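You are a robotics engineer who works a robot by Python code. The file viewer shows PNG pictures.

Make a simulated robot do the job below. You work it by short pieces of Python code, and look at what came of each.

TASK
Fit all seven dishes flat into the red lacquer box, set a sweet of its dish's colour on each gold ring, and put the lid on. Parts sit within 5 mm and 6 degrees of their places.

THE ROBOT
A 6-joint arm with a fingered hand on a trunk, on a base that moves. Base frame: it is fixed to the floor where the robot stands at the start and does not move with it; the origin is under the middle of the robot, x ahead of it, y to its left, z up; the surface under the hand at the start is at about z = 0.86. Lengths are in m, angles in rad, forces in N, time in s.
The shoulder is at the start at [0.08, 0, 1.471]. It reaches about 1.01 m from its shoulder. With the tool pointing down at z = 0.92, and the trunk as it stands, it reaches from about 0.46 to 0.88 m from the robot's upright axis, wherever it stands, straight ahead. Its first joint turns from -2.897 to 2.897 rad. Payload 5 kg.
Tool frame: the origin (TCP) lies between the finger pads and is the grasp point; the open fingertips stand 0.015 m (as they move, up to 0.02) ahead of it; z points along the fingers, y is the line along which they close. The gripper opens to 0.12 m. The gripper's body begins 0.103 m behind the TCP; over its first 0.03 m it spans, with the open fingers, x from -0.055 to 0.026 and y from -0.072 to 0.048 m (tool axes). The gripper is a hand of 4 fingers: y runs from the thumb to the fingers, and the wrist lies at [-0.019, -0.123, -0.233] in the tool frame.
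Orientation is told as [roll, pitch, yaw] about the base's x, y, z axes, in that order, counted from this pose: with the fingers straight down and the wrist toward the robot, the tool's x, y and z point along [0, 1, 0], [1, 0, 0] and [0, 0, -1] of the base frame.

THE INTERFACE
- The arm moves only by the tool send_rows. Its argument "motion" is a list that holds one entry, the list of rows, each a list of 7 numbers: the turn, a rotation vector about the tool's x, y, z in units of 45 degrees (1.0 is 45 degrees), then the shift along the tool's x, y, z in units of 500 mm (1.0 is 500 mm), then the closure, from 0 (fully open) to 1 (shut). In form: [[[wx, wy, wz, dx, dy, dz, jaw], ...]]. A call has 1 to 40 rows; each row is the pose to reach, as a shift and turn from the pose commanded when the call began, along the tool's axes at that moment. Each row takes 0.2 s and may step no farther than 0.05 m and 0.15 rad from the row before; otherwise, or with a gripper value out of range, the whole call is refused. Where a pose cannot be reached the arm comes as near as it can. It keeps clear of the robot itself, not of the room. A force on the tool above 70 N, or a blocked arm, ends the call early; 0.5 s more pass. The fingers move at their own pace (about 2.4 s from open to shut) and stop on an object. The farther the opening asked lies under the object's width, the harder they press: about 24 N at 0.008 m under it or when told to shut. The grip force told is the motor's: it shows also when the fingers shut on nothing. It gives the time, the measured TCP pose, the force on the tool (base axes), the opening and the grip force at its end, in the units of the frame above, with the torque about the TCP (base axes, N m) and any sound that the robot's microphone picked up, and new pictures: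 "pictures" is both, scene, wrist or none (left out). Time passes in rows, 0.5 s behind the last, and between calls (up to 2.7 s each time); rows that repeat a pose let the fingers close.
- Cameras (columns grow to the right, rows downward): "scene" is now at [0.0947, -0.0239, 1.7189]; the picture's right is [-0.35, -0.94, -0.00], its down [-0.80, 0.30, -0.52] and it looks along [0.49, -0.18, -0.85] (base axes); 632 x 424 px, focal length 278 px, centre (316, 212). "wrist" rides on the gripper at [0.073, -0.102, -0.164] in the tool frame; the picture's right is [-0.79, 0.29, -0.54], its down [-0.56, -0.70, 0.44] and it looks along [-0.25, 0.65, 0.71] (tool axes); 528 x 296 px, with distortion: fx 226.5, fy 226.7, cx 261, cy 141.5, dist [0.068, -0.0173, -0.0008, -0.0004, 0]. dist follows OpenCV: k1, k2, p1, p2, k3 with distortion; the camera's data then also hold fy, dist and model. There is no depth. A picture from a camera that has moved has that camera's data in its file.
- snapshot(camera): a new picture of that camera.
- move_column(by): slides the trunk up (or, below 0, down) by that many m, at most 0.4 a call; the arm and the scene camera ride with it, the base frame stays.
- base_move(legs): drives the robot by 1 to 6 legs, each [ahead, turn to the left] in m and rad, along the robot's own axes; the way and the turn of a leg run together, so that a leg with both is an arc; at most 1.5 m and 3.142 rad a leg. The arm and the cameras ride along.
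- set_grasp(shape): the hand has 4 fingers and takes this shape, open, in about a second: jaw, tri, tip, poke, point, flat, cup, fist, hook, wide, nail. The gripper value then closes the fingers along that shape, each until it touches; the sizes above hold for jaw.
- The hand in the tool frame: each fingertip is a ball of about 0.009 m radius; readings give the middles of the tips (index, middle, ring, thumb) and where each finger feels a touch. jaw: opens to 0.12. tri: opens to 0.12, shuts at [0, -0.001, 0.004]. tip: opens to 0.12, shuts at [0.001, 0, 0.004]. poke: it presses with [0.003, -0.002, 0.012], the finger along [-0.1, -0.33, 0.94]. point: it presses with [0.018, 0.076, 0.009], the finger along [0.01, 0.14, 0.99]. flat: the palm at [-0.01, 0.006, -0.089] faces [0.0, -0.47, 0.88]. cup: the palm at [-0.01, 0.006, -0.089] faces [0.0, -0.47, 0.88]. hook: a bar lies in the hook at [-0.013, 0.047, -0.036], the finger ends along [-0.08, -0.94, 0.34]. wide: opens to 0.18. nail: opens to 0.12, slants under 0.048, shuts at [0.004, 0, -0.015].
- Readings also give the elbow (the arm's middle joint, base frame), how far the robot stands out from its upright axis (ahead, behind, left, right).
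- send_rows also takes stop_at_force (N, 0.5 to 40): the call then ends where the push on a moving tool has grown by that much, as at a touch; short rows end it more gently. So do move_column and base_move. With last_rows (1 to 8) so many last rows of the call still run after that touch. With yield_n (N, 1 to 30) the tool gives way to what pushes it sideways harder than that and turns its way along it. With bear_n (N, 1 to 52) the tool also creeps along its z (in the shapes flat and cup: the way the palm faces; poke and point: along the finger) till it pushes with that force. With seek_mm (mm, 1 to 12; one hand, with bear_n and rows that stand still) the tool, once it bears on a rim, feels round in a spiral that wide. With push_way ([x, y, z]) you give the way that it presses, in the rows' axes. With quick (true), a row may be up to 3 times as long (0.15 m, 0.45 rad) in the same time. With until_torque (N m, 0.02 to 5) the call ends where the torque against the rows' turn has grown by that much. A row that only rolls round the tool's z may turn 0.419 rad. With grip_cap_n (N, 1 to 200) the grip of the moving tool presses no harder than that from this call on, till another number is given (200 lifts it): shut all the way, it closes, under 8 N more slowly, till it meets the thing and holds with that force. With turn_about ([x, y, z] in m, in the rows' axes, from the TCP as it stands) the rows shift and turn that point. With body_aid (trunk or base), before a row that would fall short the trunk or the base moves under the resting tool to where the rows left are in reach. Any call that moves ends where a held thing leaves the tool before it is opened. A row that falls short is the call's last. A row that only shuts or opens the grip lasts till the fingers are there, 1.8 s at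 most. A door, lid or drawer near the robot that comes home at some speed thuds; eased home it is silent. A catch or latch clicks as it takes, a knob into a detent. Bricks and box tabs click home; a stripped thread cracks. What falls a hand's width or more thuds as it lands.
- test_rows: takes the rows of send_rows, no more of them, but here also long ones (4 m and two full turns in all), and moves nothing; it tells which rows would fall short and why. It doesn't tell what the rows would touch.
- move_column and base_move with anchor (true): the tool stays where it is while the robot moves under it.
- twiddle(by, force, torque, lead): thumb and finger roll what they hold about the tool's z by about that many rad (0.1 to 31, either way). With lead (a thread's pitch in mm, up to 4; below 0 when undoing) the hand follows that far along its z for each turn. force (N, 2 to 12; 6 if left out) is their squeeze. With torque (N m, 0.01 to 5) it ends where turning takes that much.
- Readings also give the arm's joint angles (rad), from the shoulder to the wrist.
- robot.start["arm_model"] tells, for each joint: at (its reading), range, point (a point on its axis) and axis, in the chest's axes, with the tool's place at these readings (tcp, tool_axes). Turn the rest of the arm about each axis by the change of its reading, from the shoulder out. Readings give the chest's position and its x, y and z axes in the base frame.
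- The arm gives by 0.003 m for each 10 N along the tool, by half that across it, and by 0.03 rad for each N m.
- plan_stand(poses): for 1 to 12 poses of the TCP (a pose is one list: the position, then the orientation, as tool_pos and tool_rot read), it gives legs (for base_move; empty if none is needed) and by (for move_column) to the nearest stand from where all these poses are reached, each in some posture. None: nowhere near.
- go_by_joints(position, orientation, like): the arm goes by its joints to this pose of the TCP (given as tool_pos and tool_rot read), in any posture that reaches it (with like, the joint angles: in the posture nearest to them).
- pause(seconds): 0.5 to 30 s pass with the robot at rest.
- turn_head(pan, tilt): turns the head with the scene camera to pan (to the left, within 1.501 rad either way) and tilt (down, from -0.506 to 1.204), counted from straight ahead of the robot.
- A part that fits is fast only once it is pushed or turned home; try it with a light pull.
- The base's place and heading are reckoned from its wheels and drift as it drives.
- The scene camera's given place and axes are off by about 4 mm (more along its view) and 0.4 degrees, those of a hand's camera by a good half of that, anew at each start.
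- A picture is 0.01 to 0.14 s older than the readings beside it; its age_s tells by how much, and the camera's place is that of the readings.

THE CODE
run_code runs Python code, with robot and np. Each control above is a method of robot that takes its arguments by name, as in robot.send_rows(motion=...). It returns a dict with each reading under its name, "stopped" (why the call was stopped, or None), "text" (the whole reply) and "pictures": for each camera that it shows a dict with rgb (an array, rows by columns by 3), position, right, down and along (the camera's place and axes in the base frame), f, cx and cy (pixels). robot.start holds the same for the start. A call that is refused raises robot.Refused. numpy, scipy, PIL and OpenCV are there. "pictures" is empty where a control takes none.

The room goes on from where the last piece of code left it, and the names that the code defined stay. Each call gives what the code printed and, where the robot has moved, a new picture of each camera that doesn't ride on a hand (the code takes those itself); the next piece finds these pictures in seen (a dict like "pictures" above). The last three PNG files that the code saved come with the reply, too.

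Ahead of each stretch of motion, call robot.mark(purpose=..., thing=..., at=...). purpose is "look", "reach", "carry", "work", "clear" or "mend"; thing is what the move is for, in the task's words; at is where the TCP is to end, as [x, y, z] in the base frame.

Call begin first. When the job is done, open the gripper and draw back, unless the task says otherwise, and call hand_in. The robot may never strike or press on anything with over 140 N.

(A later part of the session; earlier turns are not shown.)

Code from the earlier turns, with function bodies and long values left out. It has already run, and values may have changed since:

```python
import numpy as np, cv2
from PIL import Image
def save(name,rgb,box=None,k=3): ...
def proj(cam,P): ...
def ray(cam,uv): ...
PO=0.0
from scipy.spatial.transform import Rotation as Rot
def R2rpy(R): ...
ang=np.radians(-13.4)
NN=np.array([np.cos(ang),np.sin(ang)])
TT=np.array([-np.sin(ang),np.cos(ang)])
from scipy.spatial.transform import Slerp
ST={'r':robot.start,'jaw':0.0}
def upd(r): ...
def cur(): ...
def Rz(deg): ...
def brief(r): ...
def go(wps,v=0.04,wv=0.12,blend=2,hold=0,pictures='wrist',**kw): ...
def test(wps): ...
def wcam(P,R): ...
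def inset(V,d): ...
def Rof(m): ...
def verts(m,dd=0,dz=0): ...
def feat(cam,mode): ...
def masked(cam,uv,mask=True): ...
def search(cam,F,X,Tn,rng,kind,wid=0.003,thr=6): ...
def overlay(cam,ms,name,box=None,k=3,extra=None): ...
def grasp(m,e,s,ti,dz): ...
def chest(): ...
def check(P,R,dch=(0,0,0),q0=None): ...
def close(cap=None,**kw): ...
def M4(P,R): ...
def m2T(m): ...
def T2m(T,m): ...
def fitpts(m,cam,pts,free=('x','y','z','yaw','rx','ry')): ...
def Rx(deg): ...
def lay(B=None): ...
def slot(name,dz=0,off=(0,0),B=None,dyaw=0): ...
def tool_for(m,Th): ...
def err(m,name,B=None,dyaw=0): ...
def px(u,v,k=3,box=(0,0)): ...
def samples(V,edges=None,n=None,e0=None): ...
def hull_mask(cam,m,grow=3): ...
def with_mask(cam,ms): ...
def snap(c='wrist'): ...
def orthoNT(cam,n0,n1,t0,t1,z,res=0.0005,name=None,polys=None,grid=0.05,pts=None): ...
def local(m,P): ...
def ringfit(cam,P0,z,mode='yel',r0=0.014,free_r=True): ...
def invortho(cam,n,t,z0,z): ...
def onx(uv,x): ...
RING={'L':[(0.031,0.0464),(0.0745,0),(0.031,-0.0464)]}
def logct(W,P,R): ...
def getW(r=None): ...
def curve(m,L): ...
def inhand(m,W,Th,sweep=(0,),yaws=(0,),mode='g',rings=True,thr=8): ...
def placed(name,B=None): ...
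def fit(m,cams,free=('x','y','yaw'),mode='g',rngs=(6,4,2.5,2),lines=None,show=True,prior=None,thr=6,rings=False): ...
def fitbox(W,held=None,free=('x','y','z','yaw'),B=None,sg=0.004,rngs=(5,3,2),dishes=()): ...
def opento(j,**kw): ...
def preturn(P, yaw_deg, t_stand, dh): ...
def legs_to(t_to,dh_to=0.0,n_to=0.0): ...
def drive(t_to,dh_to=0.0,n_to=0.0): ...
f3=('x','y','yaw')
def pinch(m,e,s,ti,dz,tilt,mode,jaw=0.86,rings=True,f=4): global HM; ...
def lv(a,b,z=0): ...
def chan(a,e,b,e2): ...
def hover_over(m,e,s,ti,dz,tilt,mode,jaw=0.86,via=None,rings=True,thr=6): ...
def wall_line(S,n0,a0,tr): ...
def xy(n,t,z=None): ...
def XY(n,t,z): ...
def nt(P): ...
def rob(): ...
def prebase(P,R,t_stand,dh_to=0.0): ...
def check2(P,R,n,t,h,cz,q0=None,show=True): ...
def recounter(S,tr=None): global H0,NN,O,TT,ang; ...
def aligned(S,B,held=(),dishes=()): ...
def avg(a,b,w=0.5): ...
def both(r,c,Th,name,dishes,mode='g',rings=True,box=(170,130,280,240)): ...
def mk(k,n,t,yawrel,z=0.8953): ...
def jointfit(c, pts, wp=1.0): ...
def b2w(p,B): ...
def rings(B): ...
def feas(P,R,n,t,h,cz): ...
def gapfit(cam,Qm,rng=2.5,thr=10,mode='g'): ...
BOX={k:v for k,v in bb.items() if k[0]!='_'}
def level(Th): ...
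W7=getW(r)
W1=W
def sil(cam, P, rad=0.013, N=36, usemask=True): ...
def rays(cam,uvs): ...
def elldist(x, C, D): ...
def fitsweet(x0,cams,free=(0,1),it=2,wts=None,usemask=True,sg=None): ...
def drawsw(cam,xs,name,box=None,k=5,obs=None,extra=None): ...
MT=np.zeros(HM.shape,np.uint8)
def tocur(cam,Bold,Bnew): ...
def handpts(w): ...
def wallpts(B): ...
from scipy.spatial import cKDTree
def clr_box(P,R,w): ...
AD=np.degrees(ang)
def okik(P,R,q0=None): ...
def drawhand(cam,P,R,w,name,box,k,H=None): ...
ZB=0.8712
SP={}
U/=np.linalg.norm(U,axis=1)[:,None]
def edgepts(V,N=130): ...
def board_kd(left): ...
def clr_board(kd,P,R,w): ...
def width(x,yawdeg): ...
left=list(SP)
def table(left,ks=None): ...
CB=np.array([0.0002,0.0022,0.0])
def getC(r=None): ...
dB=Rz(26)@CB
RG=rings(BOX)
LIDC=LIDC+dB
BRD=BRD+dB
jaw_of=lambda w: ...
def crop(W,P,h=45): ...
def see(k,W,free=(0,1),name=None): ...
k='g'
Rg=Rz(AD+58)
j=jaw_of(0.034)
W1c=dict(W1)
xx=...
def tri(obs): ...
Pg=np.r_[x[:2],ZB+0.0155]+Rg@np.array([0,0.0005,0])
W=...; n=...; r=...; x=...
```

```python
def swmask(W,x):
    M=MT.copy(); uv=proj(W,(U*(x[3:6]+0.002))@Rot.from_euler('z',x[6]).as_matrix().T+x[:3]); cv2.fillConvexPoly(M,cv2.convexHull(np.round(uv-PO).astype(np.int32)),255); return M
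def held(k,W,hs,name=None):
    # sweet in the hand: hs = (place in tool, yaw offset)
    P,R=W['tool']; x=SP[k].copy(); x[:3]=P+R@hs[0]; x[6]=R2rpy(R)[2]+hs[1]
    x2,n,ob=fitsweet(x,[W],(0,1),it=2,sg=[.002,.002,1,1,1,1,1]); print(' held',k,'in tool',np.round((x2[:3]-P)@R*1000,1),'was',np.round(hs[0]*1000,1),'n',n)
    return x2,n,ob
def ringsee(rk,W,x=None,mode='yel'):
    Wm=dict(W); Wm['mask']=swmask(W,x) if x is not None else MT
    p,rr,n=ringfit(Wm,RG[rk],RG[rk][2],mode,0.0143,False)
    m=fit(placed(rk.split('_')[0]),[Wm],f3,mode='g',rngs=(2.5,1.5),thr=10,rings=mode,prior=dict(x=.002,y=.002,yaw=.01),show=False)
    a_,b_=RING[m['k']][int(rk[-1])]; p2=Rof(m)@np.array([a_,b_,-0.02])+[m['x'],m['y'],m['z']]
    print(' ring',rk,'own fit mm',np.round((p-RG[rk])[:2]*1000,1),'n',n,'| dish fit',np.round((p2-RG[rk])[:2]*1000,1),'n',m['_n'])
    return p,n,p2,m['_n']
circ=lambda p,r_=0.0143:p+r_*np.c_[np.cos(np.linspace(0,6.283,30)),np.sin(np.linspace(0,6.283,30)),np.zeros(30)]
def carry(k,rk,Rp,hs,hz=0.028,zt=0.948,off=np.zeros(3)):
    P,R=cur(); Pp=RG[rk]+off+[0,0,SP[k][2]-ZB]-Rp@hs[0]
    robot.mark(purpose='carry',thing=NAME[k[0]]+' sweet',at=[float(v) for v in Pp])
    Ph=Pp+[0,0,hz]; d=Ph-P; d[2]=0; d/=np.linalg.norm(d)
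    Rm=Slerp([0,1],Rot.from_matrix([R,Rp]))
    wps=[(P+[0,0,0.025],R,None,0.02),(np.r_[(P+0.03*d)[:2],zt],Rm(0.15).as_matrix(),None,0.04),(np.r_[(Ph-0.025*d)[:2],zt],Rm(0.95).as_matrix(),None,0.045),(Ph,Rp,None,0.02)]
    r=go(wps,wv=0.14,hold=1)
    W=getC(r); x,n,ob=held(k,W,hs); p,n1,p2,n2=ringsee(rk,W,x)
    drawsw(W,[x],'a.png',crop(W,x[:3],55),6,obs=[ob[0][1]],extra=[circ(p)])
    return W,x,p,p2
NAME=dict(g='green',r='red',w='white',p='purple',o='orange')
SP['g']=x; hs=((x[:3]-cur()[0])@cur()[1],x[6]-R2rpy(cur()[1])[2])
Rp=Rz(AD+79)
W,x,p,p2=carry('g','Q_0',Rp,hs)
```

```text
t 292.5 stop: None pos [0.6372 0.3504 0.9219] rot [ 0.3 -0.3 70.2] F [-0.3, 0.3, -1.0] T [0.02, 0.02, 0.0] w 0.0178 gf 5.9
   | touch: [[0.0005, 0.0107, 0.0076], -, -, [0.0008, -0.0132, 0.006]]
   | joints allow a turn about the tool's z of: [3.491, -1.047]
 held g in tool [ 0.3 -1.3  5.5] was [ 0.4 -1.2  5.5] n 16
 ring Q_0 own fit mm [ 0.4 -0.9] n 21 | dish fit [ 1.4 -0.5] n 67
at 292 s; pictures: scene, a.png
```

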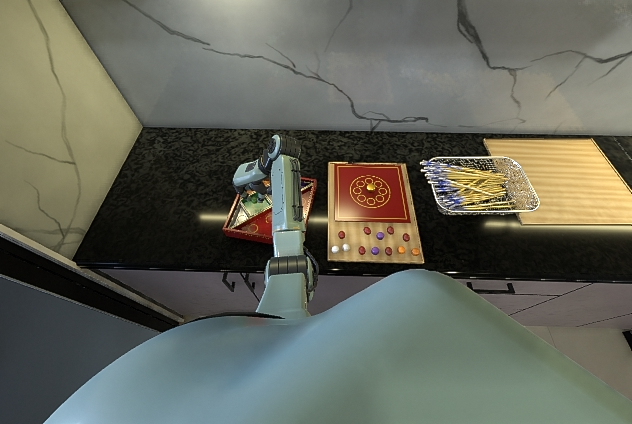

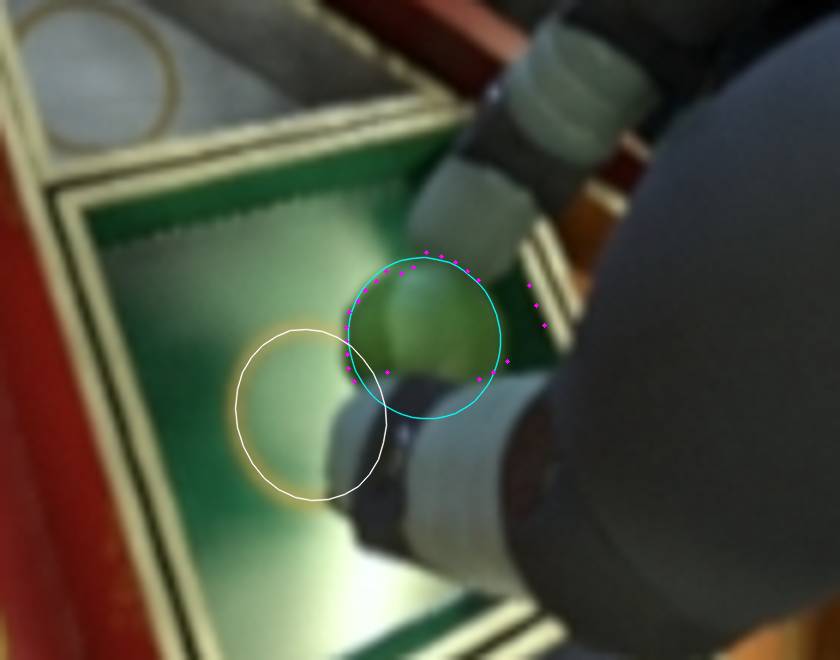

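```python
def setdown(k,rk,x,p,drop=0.0,wopen=None,off=np.zeros(3),f=2.5):
    P,R=cur(); Pp=P+(p+off+[0,0,SP[k][2]-ZB+drop]-x[:3])
    r=go([(np.r_[Pp[:2],max(Pp[2]+0.012,min(P[2],Pp[2]+0.016))],R,None,0.012),(Pp,R,None,0.006)],blend=1,hold=0,stop_at_force=f)
    W=getC(r); hs=((x[:3]-P)@R,x[6]-R2rpy(R)[2]); x2,n,ob=held(k,W,hs)
    print(' over ring mm',np.round((x2[:3]-p-[0,0,SP[k][2]-ZB])*1000,1))
    return W,x2,r
def release(k,rk,x,p,w):
    robot.mark(purpose='clear',thing=NAME[k[0]]+' sweet',at=[float(v) for v in cur()[0]+[0,0,0.055]])
    r=opento(jaw_of(w)); W=getC(r)
    x0=x.copy(); x0[2]=p[2]+SP[k][2]-ZB; x2,n,ob=fitsweet(x0,[W],(0,1),it=3)
    print(' released: off ring mm',np.round((x2[:3]-p)[:2]*1000,1),'n',n)
    drawsw(W,[x2],'a.png',crop(W,x2[:3],55),6,obs=[ob[0][1]],extra=[circ(p)])
    return x2
pt=0.5*(p+p2)
W,x2,r=setdown('g','Q_0',x,pt)
if np.linalg.norm((x2[:3]-pt)[:2])<0.003 and x2[2]-pt[2]-(SP['g'][2]-ZB)<0.004:
    x3=release('g','Q_0',x2,pt,0.028)
else: drawsw(W,[x2],'a.png',crop(W,x2[:3],55),6,extra=[circ(pt)])
```

```text
t 294.2 stop: None pos [0.6393 0.3492 0.8904] rot [ 0.2 -0.5 70.2] F [-0.4, 0.8, 0.8] T [-0.01, 0.01, -0.02] w 0.0178 gf 6.5
   | touch: [[0.001, 0.0097, 0.0074], -, -, [0.0004, -0.0136, 0.0056]]
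   | joints allow a turn about the tool's z of: [3.316, -0.873]
 held g in tool [0.6 0.  5.5] was [ 0.3 -1.3  5.5] n 10
 over ring mm [-0.1  1.  -0.9]
t 295.7 stop: None pos [0.6403 0.3494 0.8898] rot [ 0.2 -0.5 70.1] F [0.5, -0.2, 0.3] T [0.0, 0.0, -0.04] w 0.0271 gf 0.1
   | mean force: [-0.11, 0.14, 0.8]
   | joints allow a turn about the tool's z of: [3.316, -0.873]
 released: off ring mm [0.9 0.8] n 9
at 296 s; pictures: scene, a.png
```

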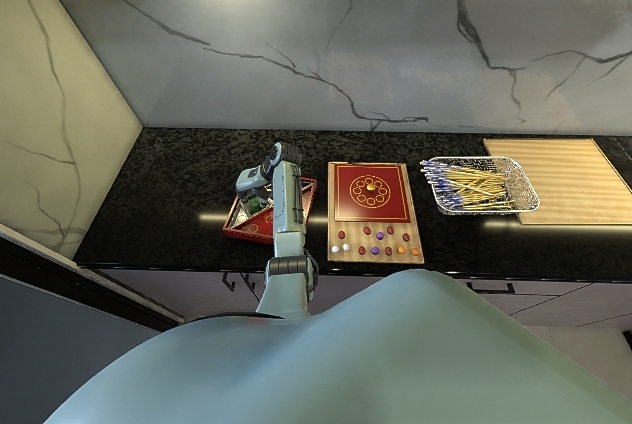

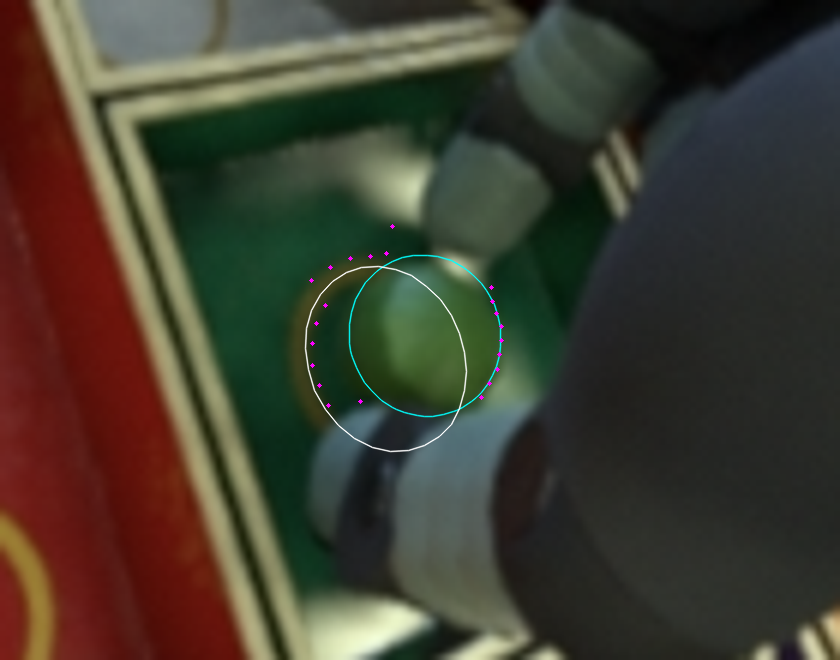

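```python
left.remove('g'); DONE={'Q_0':('g',x3)}
def toward(k,Rg,dzp=0.0155,wo=None,zt=0.948,hz=0.028,prev=None):
    x=SP[k]; P,R=cur(); yw=np.degrees(R2rpy(Rg)[2]); wo=wo or width(x,yw)+0.010; j=jaw_of(wo)
    Pg=np.r_[x[:2],ZB+dzp]; Ph=Pg+[0,0,hz]; d=Ph-P; d[2]=0; d/=np.linalg.norm(d)
    print('clearance mm %.1f'%(1000*clr_board(board_kd([i for i in left if i!=k]),Pg,Rg,wo)),'ik',okik(Pg,Rg)[0],okik(Ph,Rg)[0])
    Rm=Slerp([0,1],Rot.from_matrix([R,Rg])); zu=max(P[2]+0.012,0.922)
    robot.mark(purpose='reach',thing=NAME[k[0]]+' sweet',at=[float(v) for v in Pg])
    wps=[(np.r_[P[:2],zu],R,None,0.018),(np.r_[(P+0.03*d)[:2],zt],Rm(0.12).as_matrix(),j,0.04),(np.r_[(Ph-0.03*d)[:2],zt-0.005],Rm(0.95).as_matrix(),j,0.045),(Ph,Rg,j,0.02)]
    r=go(wps,wv=0.14,hold=1,pictures='both')
    W=getC(r); x,n=see(k,W,(0,1,6) if k[0] in 'ro' else (0,1),name='b.png')
    return W,x,n,r
def take(k,x,Rg,dzp=0.0155,cap=6):
    SP[k]=x; Pg=np.r_[x[:2],ZB+dzp]; Pg=Pg+Rg@np.array([-0.0005,0.0008,0])
    r=go([(Pg,Rg,None)],v=0.01,blend=1,stop_at_force=2.5)
    W=getC(r); x,n=see(k,W); e=(x[:3]-cur()[0])@cur()[1]
    if r['stopped'] or n<10 or abs(e[0]-(Rg.T@(x[:3]-Pg))[0])>0.0035 or np.linalg.norm(x[:2]-Pg[:2])>0.004:
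        drawsw(W,[x],'b.png',crop(W,x[:3]),8); print('NOT CLOSED'); return None
    r=close(cap); W=getC(r); SP[k]=x; x,n=see(k,W,(0,1,6) if k[0] in 'ro' else (0,1),name='b.png'); SP[k]=x
    if r['grip_width']<0.014: print('GRIP NARROW'); return None
    return ((x[:3]-cur()[0])@cur()[1],x[6]-R2rpy(cur()[1])[2])
table(left,['r1','w2'])
Rg=Rz(AD+63)
W,x,n,r=toward('r1',Rg)
save('s.png',r['pictures']['scene']['rgb'],(215,160,325,255),9)
```

```text
-105  -90  -75  -60  -45  -30  -15    0   15   30   45   60   75   90  105
r1       10    9   10   12   11    6    4   -2   -5   -2    5    8    6    6    7  long axis 2
w2       -4   -9   -9   -8   -3    4    4   -3   -6   -3    4    3   -4   -8   -8  long axis 0
clearance mm 7.3 ik True True
t 298.7 stop: None pos [0.4835 0.0739 0.9154] rot [ 0.1 -0.1 54.2] F [-0.7, 0.2, 0.5] T [0.01, 0.02, 0.01] w 0.0302 gf 0.0
   | joints allow a turn about the tool's z of: [2.793, -0.175]
r1 moved mm [-0.2  0.7  0. ] abc [13.8 10.6  9. ] yaw -0 n 27 in tool [ 0.9 -0.3 34.9]
at 299 s; pictures: scene, b.png, s.png
```

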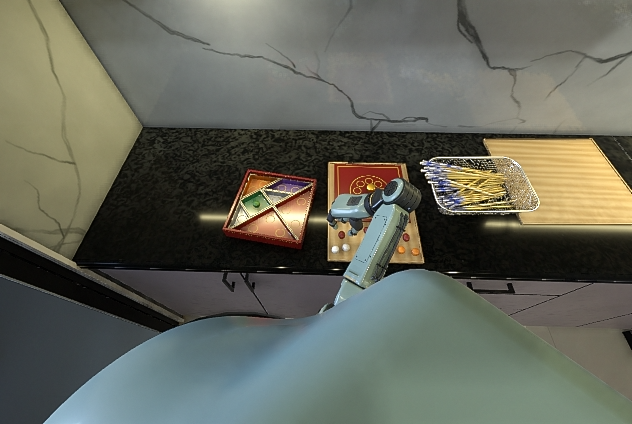

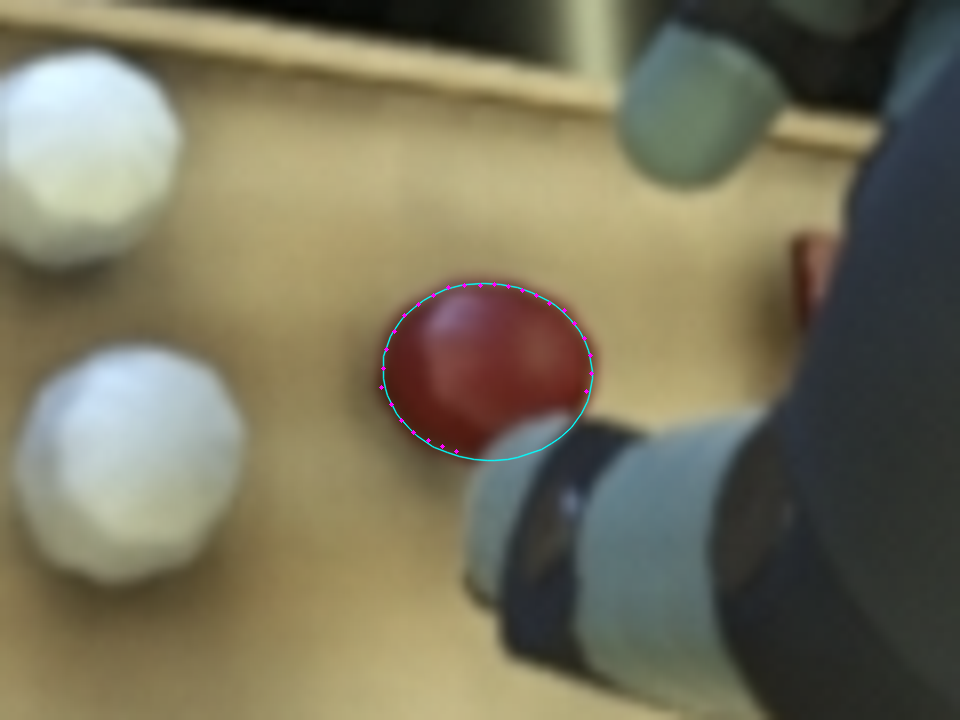

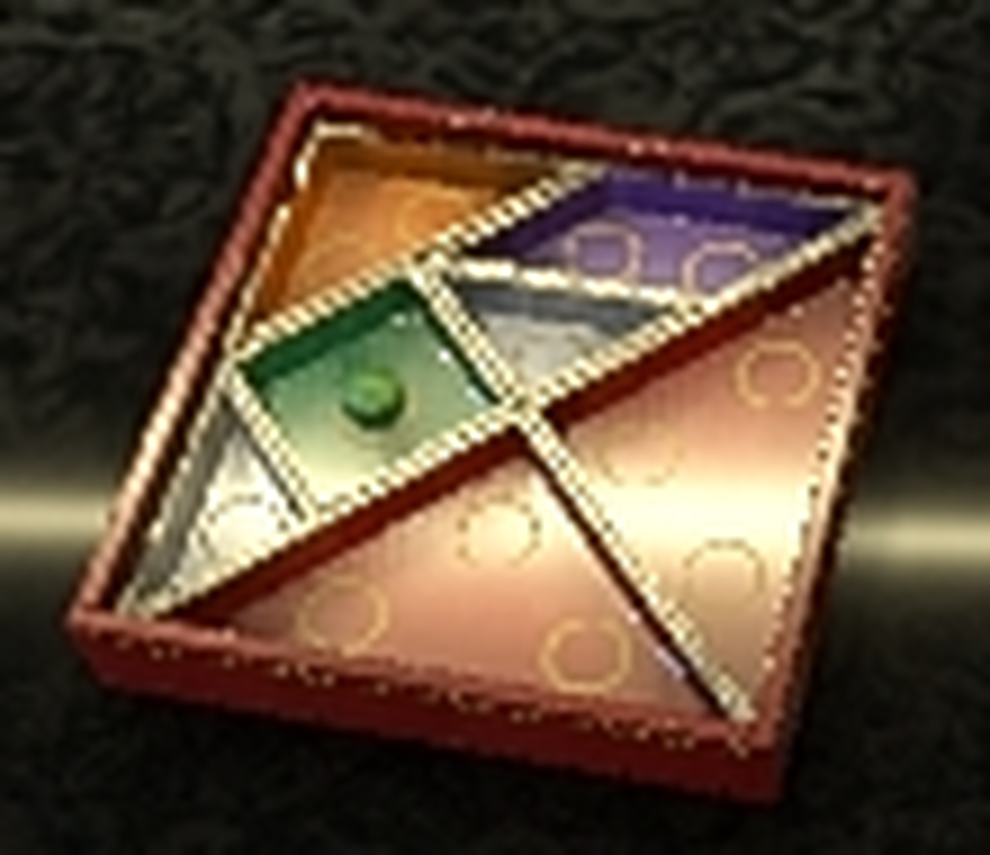

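```python
print('ring radii',[(k_,np.round(ringfit(dict(W7,mask=MT*0),RG[k_]-dB,RG[k_][2],'yel',0.015,True)[1:],4).tolist()) for k_ in ('L2_0','L2_1','S1_0','Q_0')])
hs=take('r1',x,Rg)
if hs is not None:
    W,x,p,p2=carry('r1','L2_2',Rz(AD+54),hs)
```

```text
ring radii [('L2_0', [0.0144, 40.0]), ('L2_1', [0.0144, 40.0]), ('S1_0', [0.0144, 40.0]), ('Q_0', [0.0143, 40.0])]
t 300.3 stop: None pos [0.4815 0.0751 0.8876] rot [ 0.1  0.  54.2] F [0.1, 0.2, -0.6] T [0.02, 0.0, 0.01] w 0.0302 gf 0.1
   | joints allow a turn about the tool's z of: [2.967, -0.349]
r1 moved mm [-2.  1.  0.] abc [13.8 10.6  9. ] yaw -0 n 22 in tool [ 0.8 -0.5  7.1]
t 301.6 stop: None pos [0.4814 0.075  0.888 ] rot [-0.1  0.  54.2] F [-0.5, 0.1, 1.1] T [0.0, 0.0, 0.0] w 0.0113 gf 6.3
   | mean force: [-0.1, 0.13, 0.45]
   | touch: [[0.0001, 0.009, 0.0081], -, -, [0.0005, -0.0122, 0.0064]]
   | joints allow a turn about the tool's z of: [2.967, -0.349]
[[0.0018, 0.0148, 0.0063], [-0.0113, -0.0042, -0.0607], [-0.0328, -0.0085, -0.0709], [-0.0009, -0.0189, 0.0042]]
r1 moved mm [-1.6 -2.4  0. ] abc [13.8 10.6  9. ] yaw -3 n 22 in tool [ 0.7 -3.2  7.5]
GRIP NARROW
at 302 s; pictures: scene, b.png
```

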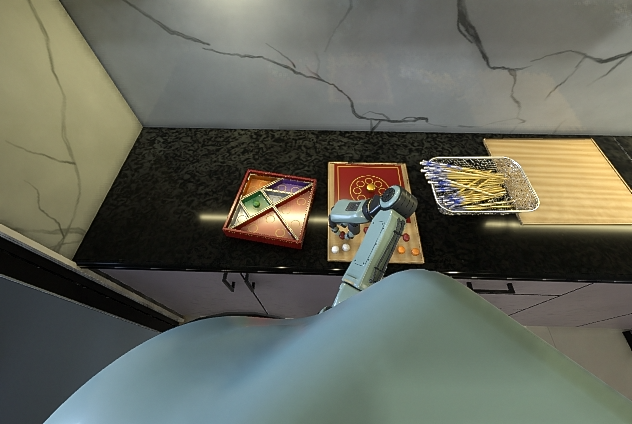

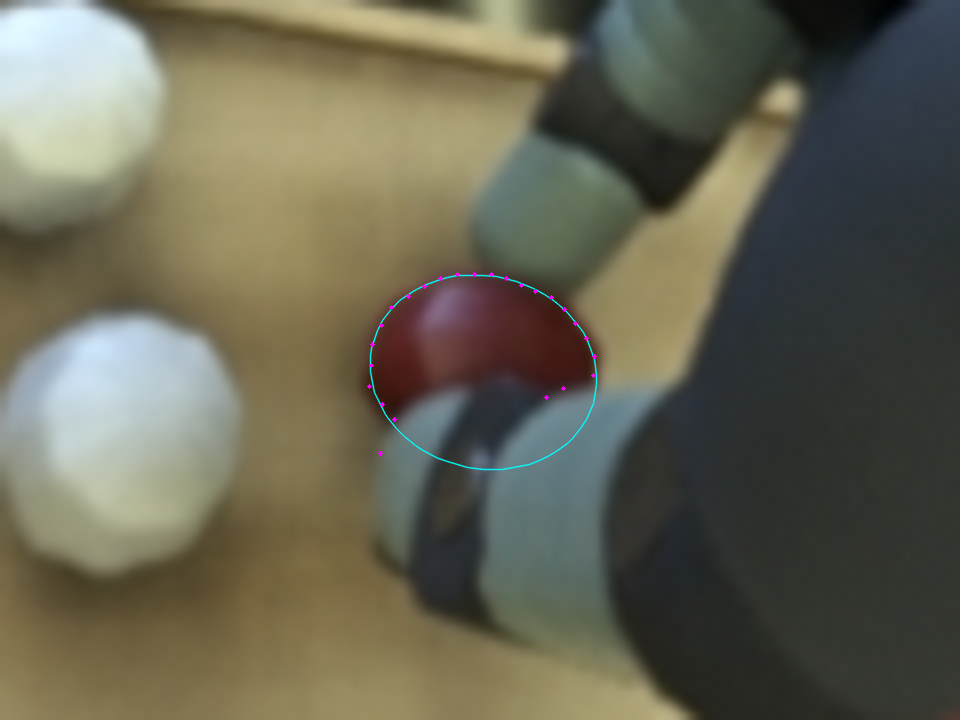

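```python
x=SP['r1']; hs=((x[:3]-cur()[0])@cur()[1],x[6]-R2rpy(cur()[1])[2])
W,x,p,p2=carry('r1','L2_2',Rz(AD+54),hs); print(ST['r']['fingertips'])
```

```text
t 304.3 stop: None pos [0.5275 0.2742 0.9185] rot [ 0.1  0.5 44.6] F [0.1, 0.0, -0.3] T [-0.02, -0.01, 0.03] w 0.0141 gf 2.6
   | touch: [[-0.0001, 0.0078, 0.0076], -, -, [0.0007, -0.0115, 0.0072]]
   | joints allow a turn about the tool's z of: [2.269, -0.873]
 held r1 in tool [ 0.4 -3.6  7.5] was [ 0.7 -3.2  7.5] n 20
 ring L2_2 own fit mm [-0.7 -0.6] n 24 | dish fit [-1.1 -0.6] n 34
[[0.0012, 0.0157, 0.0048], [-0.0105, -0.0037, -0.0641], [-0.0336, -0.0072, -0.0742], [0.0013, -0.02, 0.0044]]
at 304 s; pictures: scene, a.png
```

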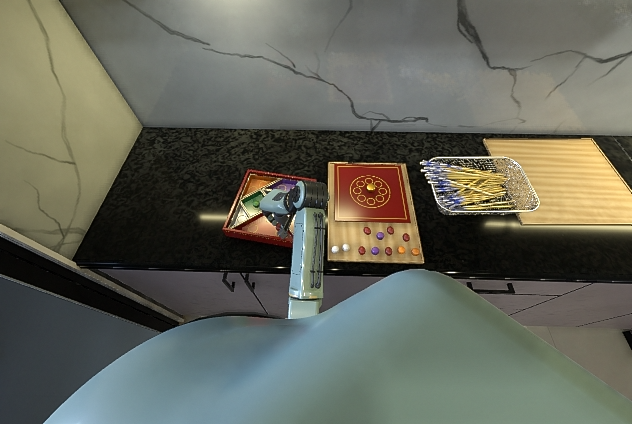

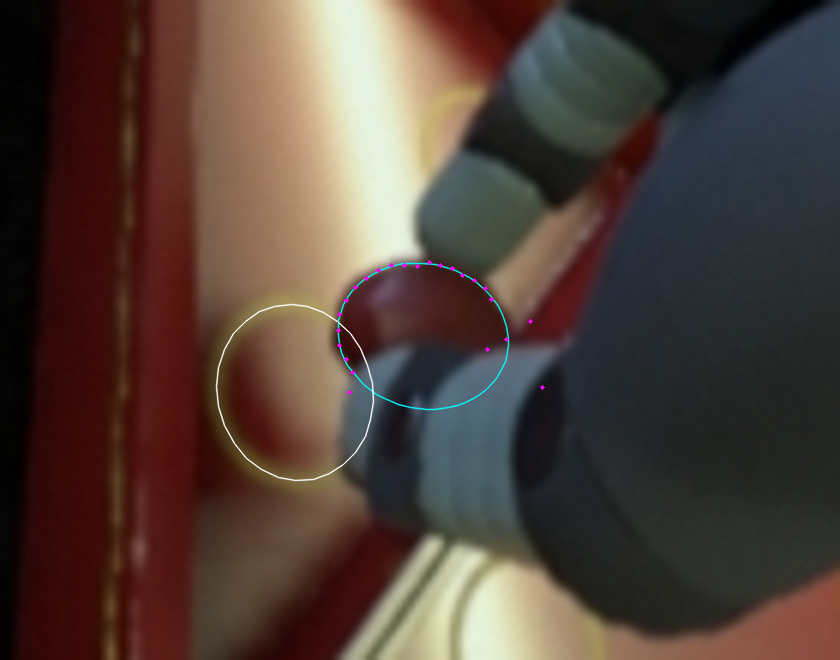

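```python
def place(k,rk,x,pt,drop=0.0,w=0.027,off=np.zeros(3),tol=0.0035):
    W,x2,r=setdown(k,rk,x,pt,drop,off=off)
    h=x2[2]-pt[2]-(SP[k][2]-ZB)
    if np.linalg.norm((x2[:3]-pt-off)[:2])<tol and h<drop+0.004 and 'touch' in r['text']:
        x3=release(k,rk,x2,pt,w); left.remove(k); DONE[rk]=(k,x3); return x3
    drawsw(W,[x2],'a.png',crop(W,x2[:3],55),6,extra=[circ(pt)]); print('NOT RELEASED'); return None
x3=place('r1','L2_2',x,0.5*(p+p2),w=0.026)
```

```text
t 305.8 stop: None pos [0.5239 0.2765 0.8935] rot [ 0.1  0.5 44.6] F [0.7, 0.0, -0.1] T [-0.03, -0.01, 0.01] w 0.014 gf 3.0
   | touch: [[0.0001, 0.0085, 0.0071], -, -, [0.0011, -0.0125, 0.0077]]
   | joints allow a turn about the tool's z of: [2.269, -0.873]
 held r1 in tool [ 1.1 -3.8  7.5] was [ 0.4 -3.6  7.5] n 16
 over ring mm [-0.2  1.4  0.2]
t 307.4 stop: None pos [0.5238 0.2766 0.8937] rot [ 0.1  0.5 44.6] F [-0.3, 0.2, 0.5] T [0.02, 0.03, 0.02] w 0.0248 gf 0.0
   | mean force: [-0.03, 0.01, -0.06]
   | joints allow a turn about the tool's z of: [2.269, -0.873]
 released: off ring mm [-0.1  1.2] n 12
at 307 s; pictures: scene, a.png
```

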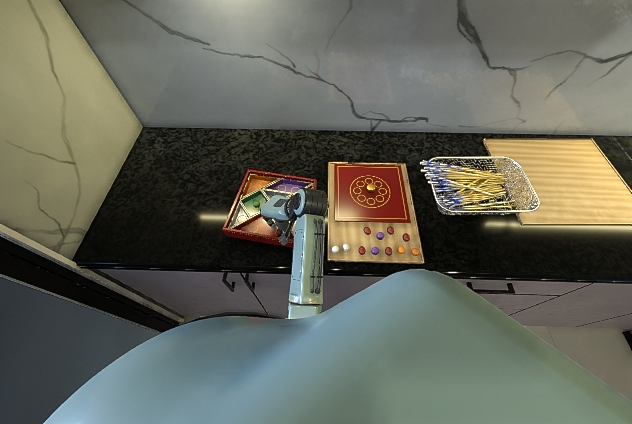

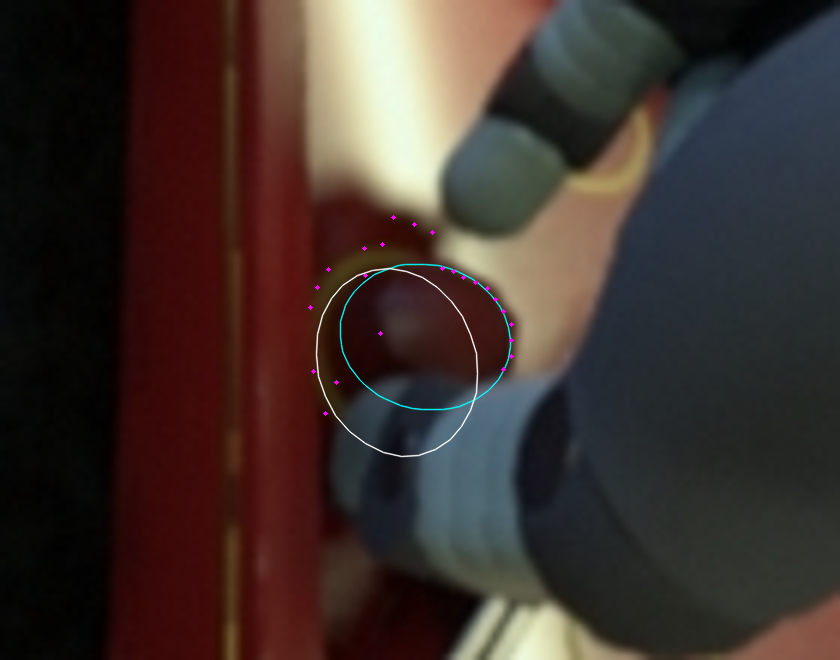

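```python
def Ry(d): return Rot.from_euler('y',np.radians(d)).as_matrix()
def handpts(w):
    h=w/2+0.009; out=[]
    for s in np.linspace(0,1,7): out.append((0.001*s,h+0.019*s,0.0045-0.016*s,0.009))
    for s in np.linspace(0.2,1,5): out.append((0.001+0.005*s,h+0.019+0.007*s,-0.0115-0.024*s,0.009))
    for s in np.linspace(0,1,10): out.append((0,-h-0.020*s,0.0035-0.036*s,0.009+0.002*s))
    out+= [(-0.012,-0.004,-0.054,0.01),(-0.033,-0.008,-0.065,0.01),(-0.014,0.02,-0.04,0.011),(-0.036,0.02,-0.048,0.011),(-0.05,0.0,-0.065,0.01)]
    return np.array(out)
def box_kd(extra=()):
    X=[wallpts(BOX)]
    for rk,x in list((rk,v[1]) for rk,v in DONE.items())+list(extra): X.append((U*(x[3:6]-0.0015))@Rot.from_euler('z',x[6]).as_matrix().T+x[:3])
    return cKDTree(np.vstack(X))
def mindrop(p,R,w,ht):
    for dz in np.arange(0,0.03,0.001):
        if clr_box(p+[0,0,ht+dz]-R@np.array([0,0,0.004]),R,w)>=0.0003: return dz
    return 0.03
def search_ring(rk,w,ht,yaws,rolls=(0,),tilts=(0,),offr=0.002,top=6,ikk=True):
    res=[]; offs=[np.zeros(3)]+[xy(offr*np.cos(a_),offr*np.sin(a_),0) for a_ in np.arange(0,6.28,np.pi/4)]
    for y in yaws:
        for ro in rolls:
            for ti in tilts:
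                R=Rz(AD+y)@Ry(ro)@Rx(ti); b=min((mindrop(RG[rk]+o_,R,w,ht),i) for i,o_ in enumerate(offs)); res.append((b[0]+1e-5*(abs(ro)+2*abs(ti)),y,ro,ti,b[1]))
    res.sort(); n=0
    for d,y,ro,ti,i in res:
        R=Rz(AD+y)@Ry(ro)@Rx(ti)
        if not ikk or (okik(RG[rk]+[0,0,0.025],R)[0] and okik(RG[rk]+[0,0,0.07],R)[0]):
            print('  ',rk,'drop %.0f'%(d*1000),'yaw',y,'roll',ro,'tilt',ti,'off nt',np.round([offs[i][:2]@NN*1000,offs[i][:2]@TT*1000],1)); n+=1
            if n>=top: break
KD=box_kd()
print(Rz(0)@Ry(20)@np.array([0,0,-1]))
for rk in ('S1_0','S2_0'): search_ring(rk,0.023,0.018,range(-90,106,10),rolls=(-20,0,20),tilts=(-8,0,8))
for rk in ('S1_0','S2_0'): search_ring(rk,0.023,0.018,range(-90,106,10),top=4)
```

```text
[ 0.         -0.34202014  0.93969262]
   S1_0 drop 6 yaw -20 roll 0 tilt -8 off nt [-1.4  1.4]
   S1_0 drop 6 yaw -20 roll -20 tilt -8 off nt [0. 2.]
   S1_0 drop 7 yaw -10 roll 0 tilt 0 off nt [0. 2.]
   S1_0 drop 7 yaw -10 roll 0 tilt -8 off nt [1.4 1.4]
   S1_0 drop 7 yaw 0 roll 0 tilt 8 off nt [0. 2.]
   S1_0 drop 7 yaw 10 roll 0 tilt 8 off nt [ 2. -0.]
   S2_0 drop 6 yaw 90 roll 0 tilt -8 off nt [ 1.4 -1.4]
   S2_0 drop 6 yaw -80 roll -20 tilt 8 off nt [ 1.4 -1.4]
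   S2_0 drop 6 yaw 70 roll 20 tilt 8 off nt [ 1.4 -1.4]
   S2_0 drop 7 yaw 80 roll 0 tilt 0 off nt [ 2. -0.]
   S2_0 drop 7 yaw -90 roll 0 tilt 8 off nt [ 2. -0.]
   S2_0 drop 7 yaw -80 roll 0 tilt 8 off nt [ 2. -0.]
   S1_0 drop 7 yaw -10 roll 0 tilt 0 off nt [0. 2.]
   S1_0 drop 8 yaw 0 roll 0 tilt 0 off nt [ 2. -0.]
   S1_0 drop 9 yaw -20 roll 0 tilt 0 off nt [-1.4  1.4]
   S1_0 drop 10 yaw 10 roll 0 tilt 0 off nt [ 2. -0.]
   S2_0 drop 7 yaw 80 roll 0 tilt 0 off nt [ 2. -0.]
   S2_0 drop 8 yaw -90 roll 0 tilt 0 off nt [-0. -2.]
   S2_0 drop 8 yaw 70 roll 0 tilt 0 off nt [1.4 1.4]
   S2_0 drop 9 yaw 90 roll 0 tilt 0 off nt [-0. -2.]
at 307 s; pictures: none, as the robot has not moved
```

```python
Rg=Rz(AD+48)
W,x,n,r=toward('w2',Rg,dzp=0.0235,wo=0.030)
bx=crop(W,x[:3],22); g_=W['rgb'][bx[1]:bx[3],bx[0]:bx[2]].astype(float)
acc=g_.copy()
for i in range(7): acc+=snap()['rgb'][bx[1]:bx[3],bx[0]:bx[2]]
g_=acc.mean(2)/8; gb=cv2.resize(g_,None,fx=14,fy=14,interpolation=cv2.INTER_CUBIC)
lo,hi=np.percentile(gb,[45,99.8]); a1=np.clip((gb-lo)/(hi-lo),0,1)*255
gr=np.hypot(*np.gradient(cv2.GaussianBlur(gb,(0,0),5))); a2=np.clip(gr/np.percentile(gr,85),0,1)*255
Image.fromarray(np.vstack([a1,a2]).astype(np.uint8)).save('a.png')
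save('s.png',r['pictures']['scene']['rgb'],(215,160,325,255),9)
```

```text
clearance mm 9.1 ik True True
t 309.9 stop: None pos [0.4366 0.0675 0.9229] rot [-0.3 -0.2 39.5] F [0.2, -0.2, 0.6] T [0.01, 0.02, 0.0] w 0.0272 gf 0.1
   | joints allow a turn about the tool's z of: [2.443, -0.349]
w2 moved mm [-1.9  1.4  0. ] abc [12.  12.  11.5] yaw 0 n 28 in tool [ 3.5  0.5 40.4]
at 310 s; pictures: scene, b.png, a.png, s.png
```

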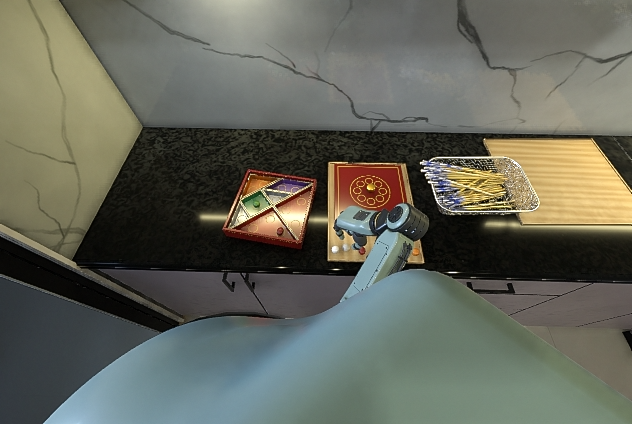

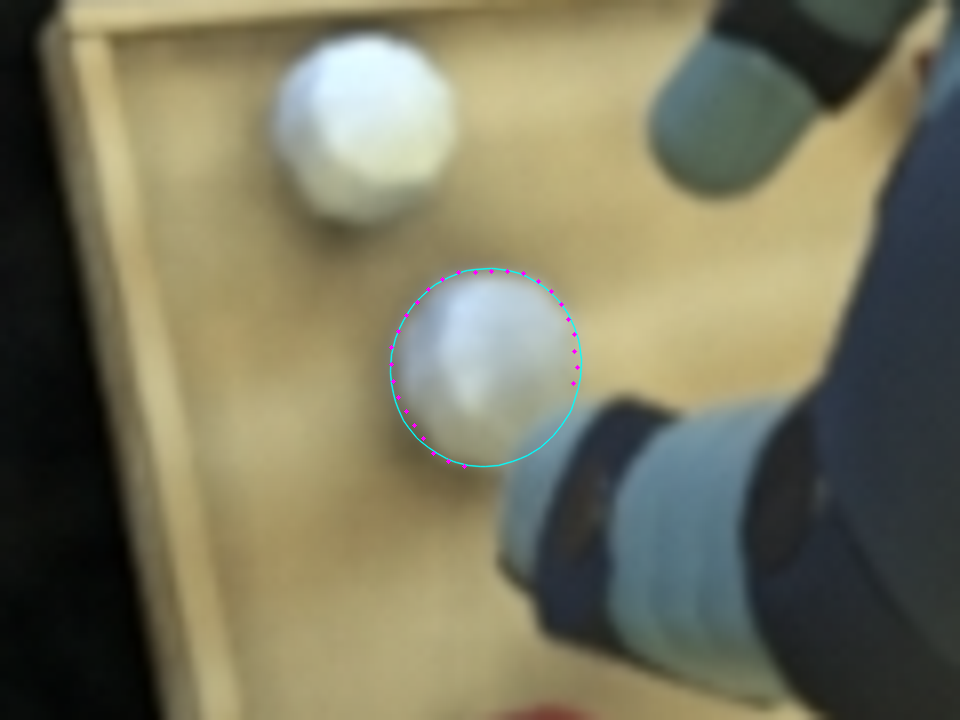

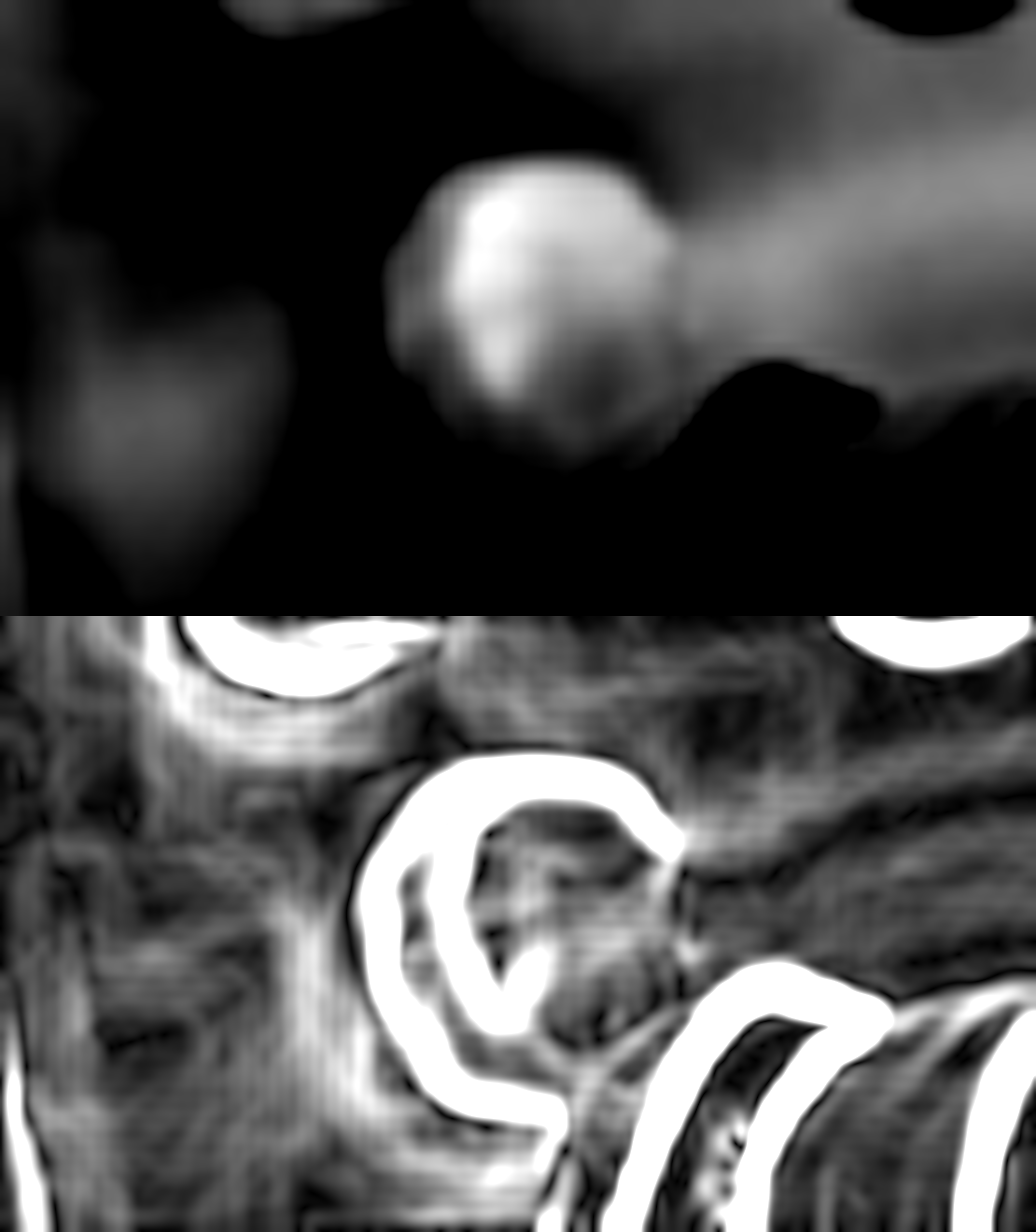

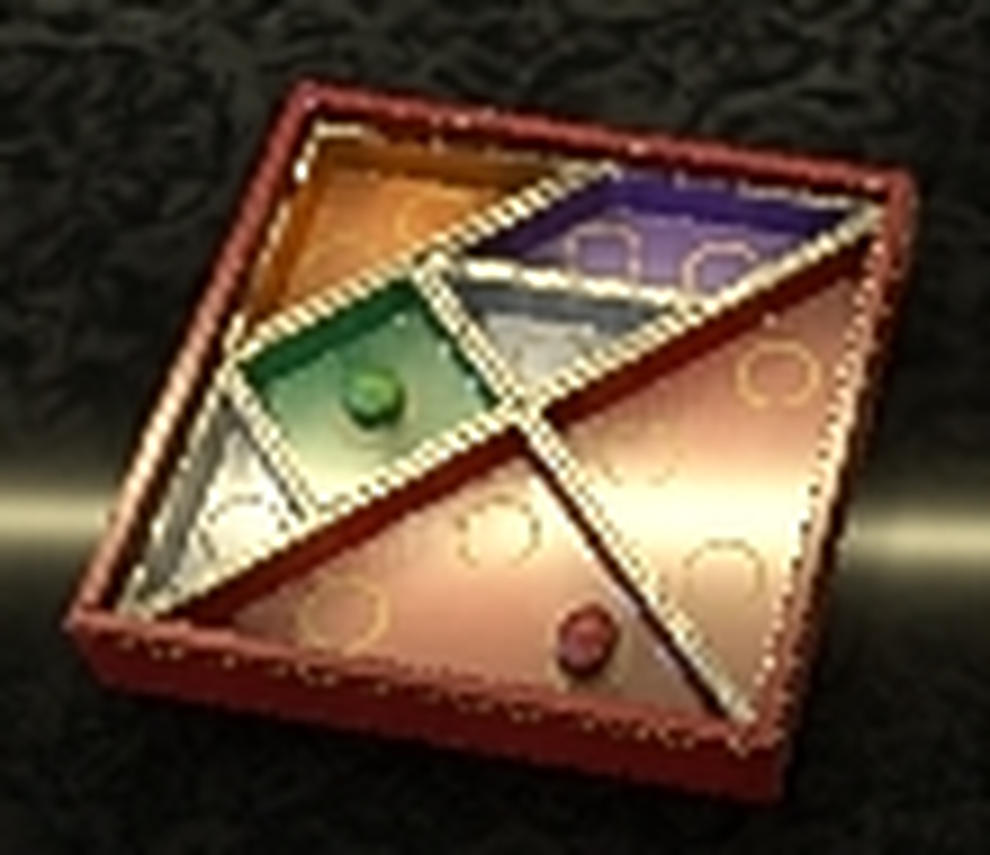

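```python
def take(k,x,Rg,dzp=0.0155,cap=4):
    SP[k]=x; Pg=np.r_[x[:2],ZB+dzp]; Pg=Pg+Rg@np.array([-0.0005,0.0012,0])
    r=go([(Pg,Rg,None)],v=0.01,blend=1,stop_at_force=2.5)
    W=getC(r); x,n=see(k,W); e=(x[:3]-cur()[0])@cur()[1]
    if r['stopped'] or n<10 or abs(e[0])>0.003 or abs(e[1])>0.005:
        drawsw(W,[x],'b.png',crop(W,x[:3]),8); print('NOT CLOSED'); return None
    r=close(cap); W=getC(r); SP[k]=x; x,n=see(k,W,(0,1,6) if k[0] in 'ro' else (0,1),name='b.png'); SP[k]=x
    if r['grip_width']<0.007: print('GRIP NARROW'); return None
    return ((x[:3]-cur()[0])@cur()[1],x[6]-R2rpy(cur()[1])[2])
hs=take('w2',x,Rg,dzp=0.022,cap=3)
```

```text
t 311.5 stop: None pos [0.4346 0.0705 0.8929] rot [ 0.1  0.2 39. ] F [-0.1, 0.4, 0.2] T [-0.02, 0.0, -0.02] w 0.0272 gf 0.1
   | joints allow a turn about the tool's z of: [2.618, -0.349]
w2 moved mm [-1.5 -0.3  0. ] abc [12.  12.  11.5] yaw 0 n 22 in tool [ 0.4 -1.  10.4]
t 312.6 stop: None pos [0.4346 0.0704 0.8929] rot [ 0.1  0.2 39. ] F [0.0, 0.9, -0.4] T [0.02, -0.01, 0.02] w 0.0124 gf 3.2
   | mean force: [-0.16, -0.18, 0.44]
   | touch: [[0.0005, 0.0066, 0.0069], -, -, [-0.001, -0.0115, 0.0084]]
   | joints allow a turn about the tool's z of: [2.618, -0.349]
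[[0.0019, 0.0146, 0.0047], [-0.0116, -0.0035, -0.0595], [-0.0331, -0.0081, -0.0681], [-0.0002, -0.0186, 0.003]]
w2 moved mm [-1.5 -2.2  0. ] abc [12.  12.  11.5] yaw 0 n 22 in tool [-0.2 -3.5 10.4]
at 313 s; pictures: scene, b.png
```

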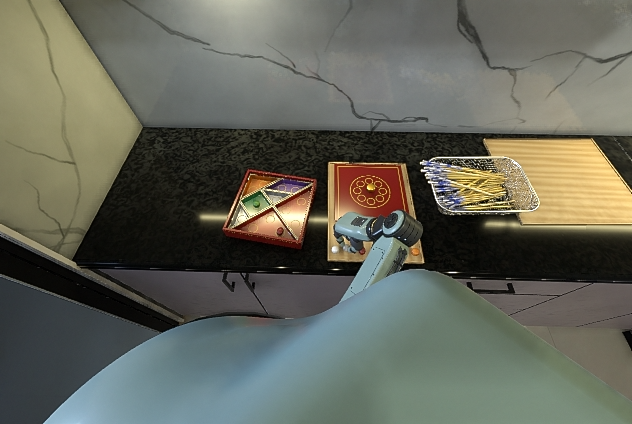

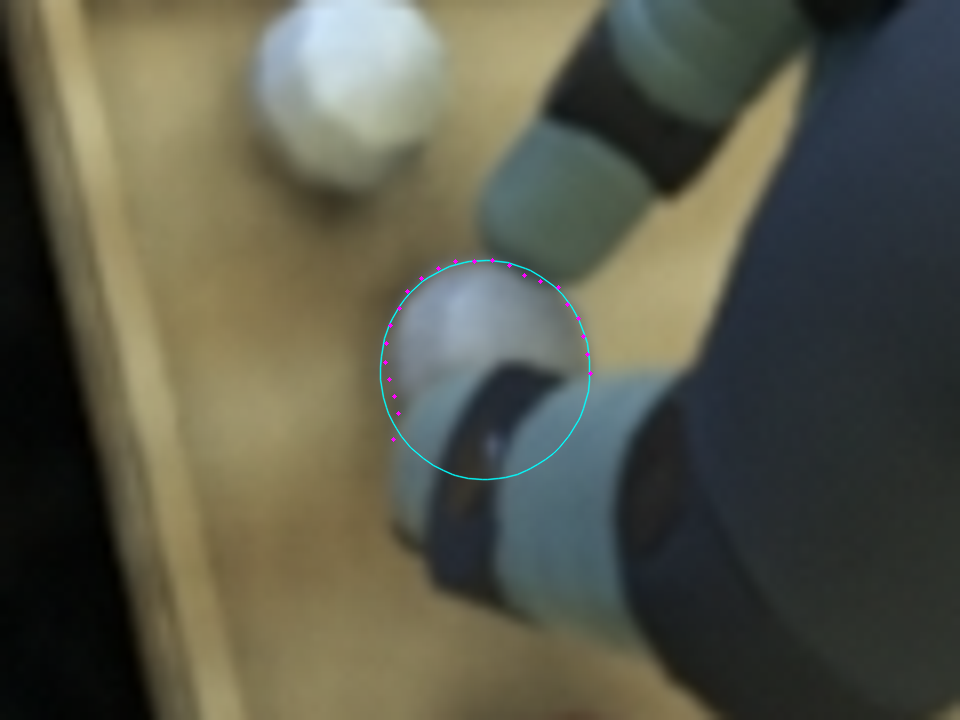

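```python
P,R=cur(); robot.mark(purpose='carry',thing='white sweet',at=[float(v) for v in RG['S2_0']+[0,0,0.026]])
r=go([(P+[0,0,0.012],R,None)],v=0.008,blend=1,hold=2); print(r['fingertips'])
W=getC(r); x,n,ob=held('w2',W,hs); drawsw(W,[x],'b.png',crop(W,x[:3]),8,obs=[ob[0][1]])
```

```text
t 313.8 stop: None pos [0.4354 0.0707 0.9055] rot [ 0.1  0.2 39. ] F [0.0, 0.6, -0.2] T [0.02, 0.01, 0.01] w 0.0125 gf 2.7
   | mean force: [0.18, -0.22, 0.07]
   | touch: [[0.0002, 0.0077, 0.0069], -, -, [-0.0013, -0.0103, 0.0081]]
   | joints allow a turn about the tool's z of: [2.443, -0.349]
[[0.0019, 0.0146, 0.0047], [-0.0118, -0.0042, -0.0626], [-0.0328, -0.0085, -0.0711], [-0.0002, -0.0186, 0.003]]
 held w2 in tool [-0.3 -3.5 10.4] was [-0.2 -3.5 10.4] n 20
at 314 s; pictures: scene, b.png
```

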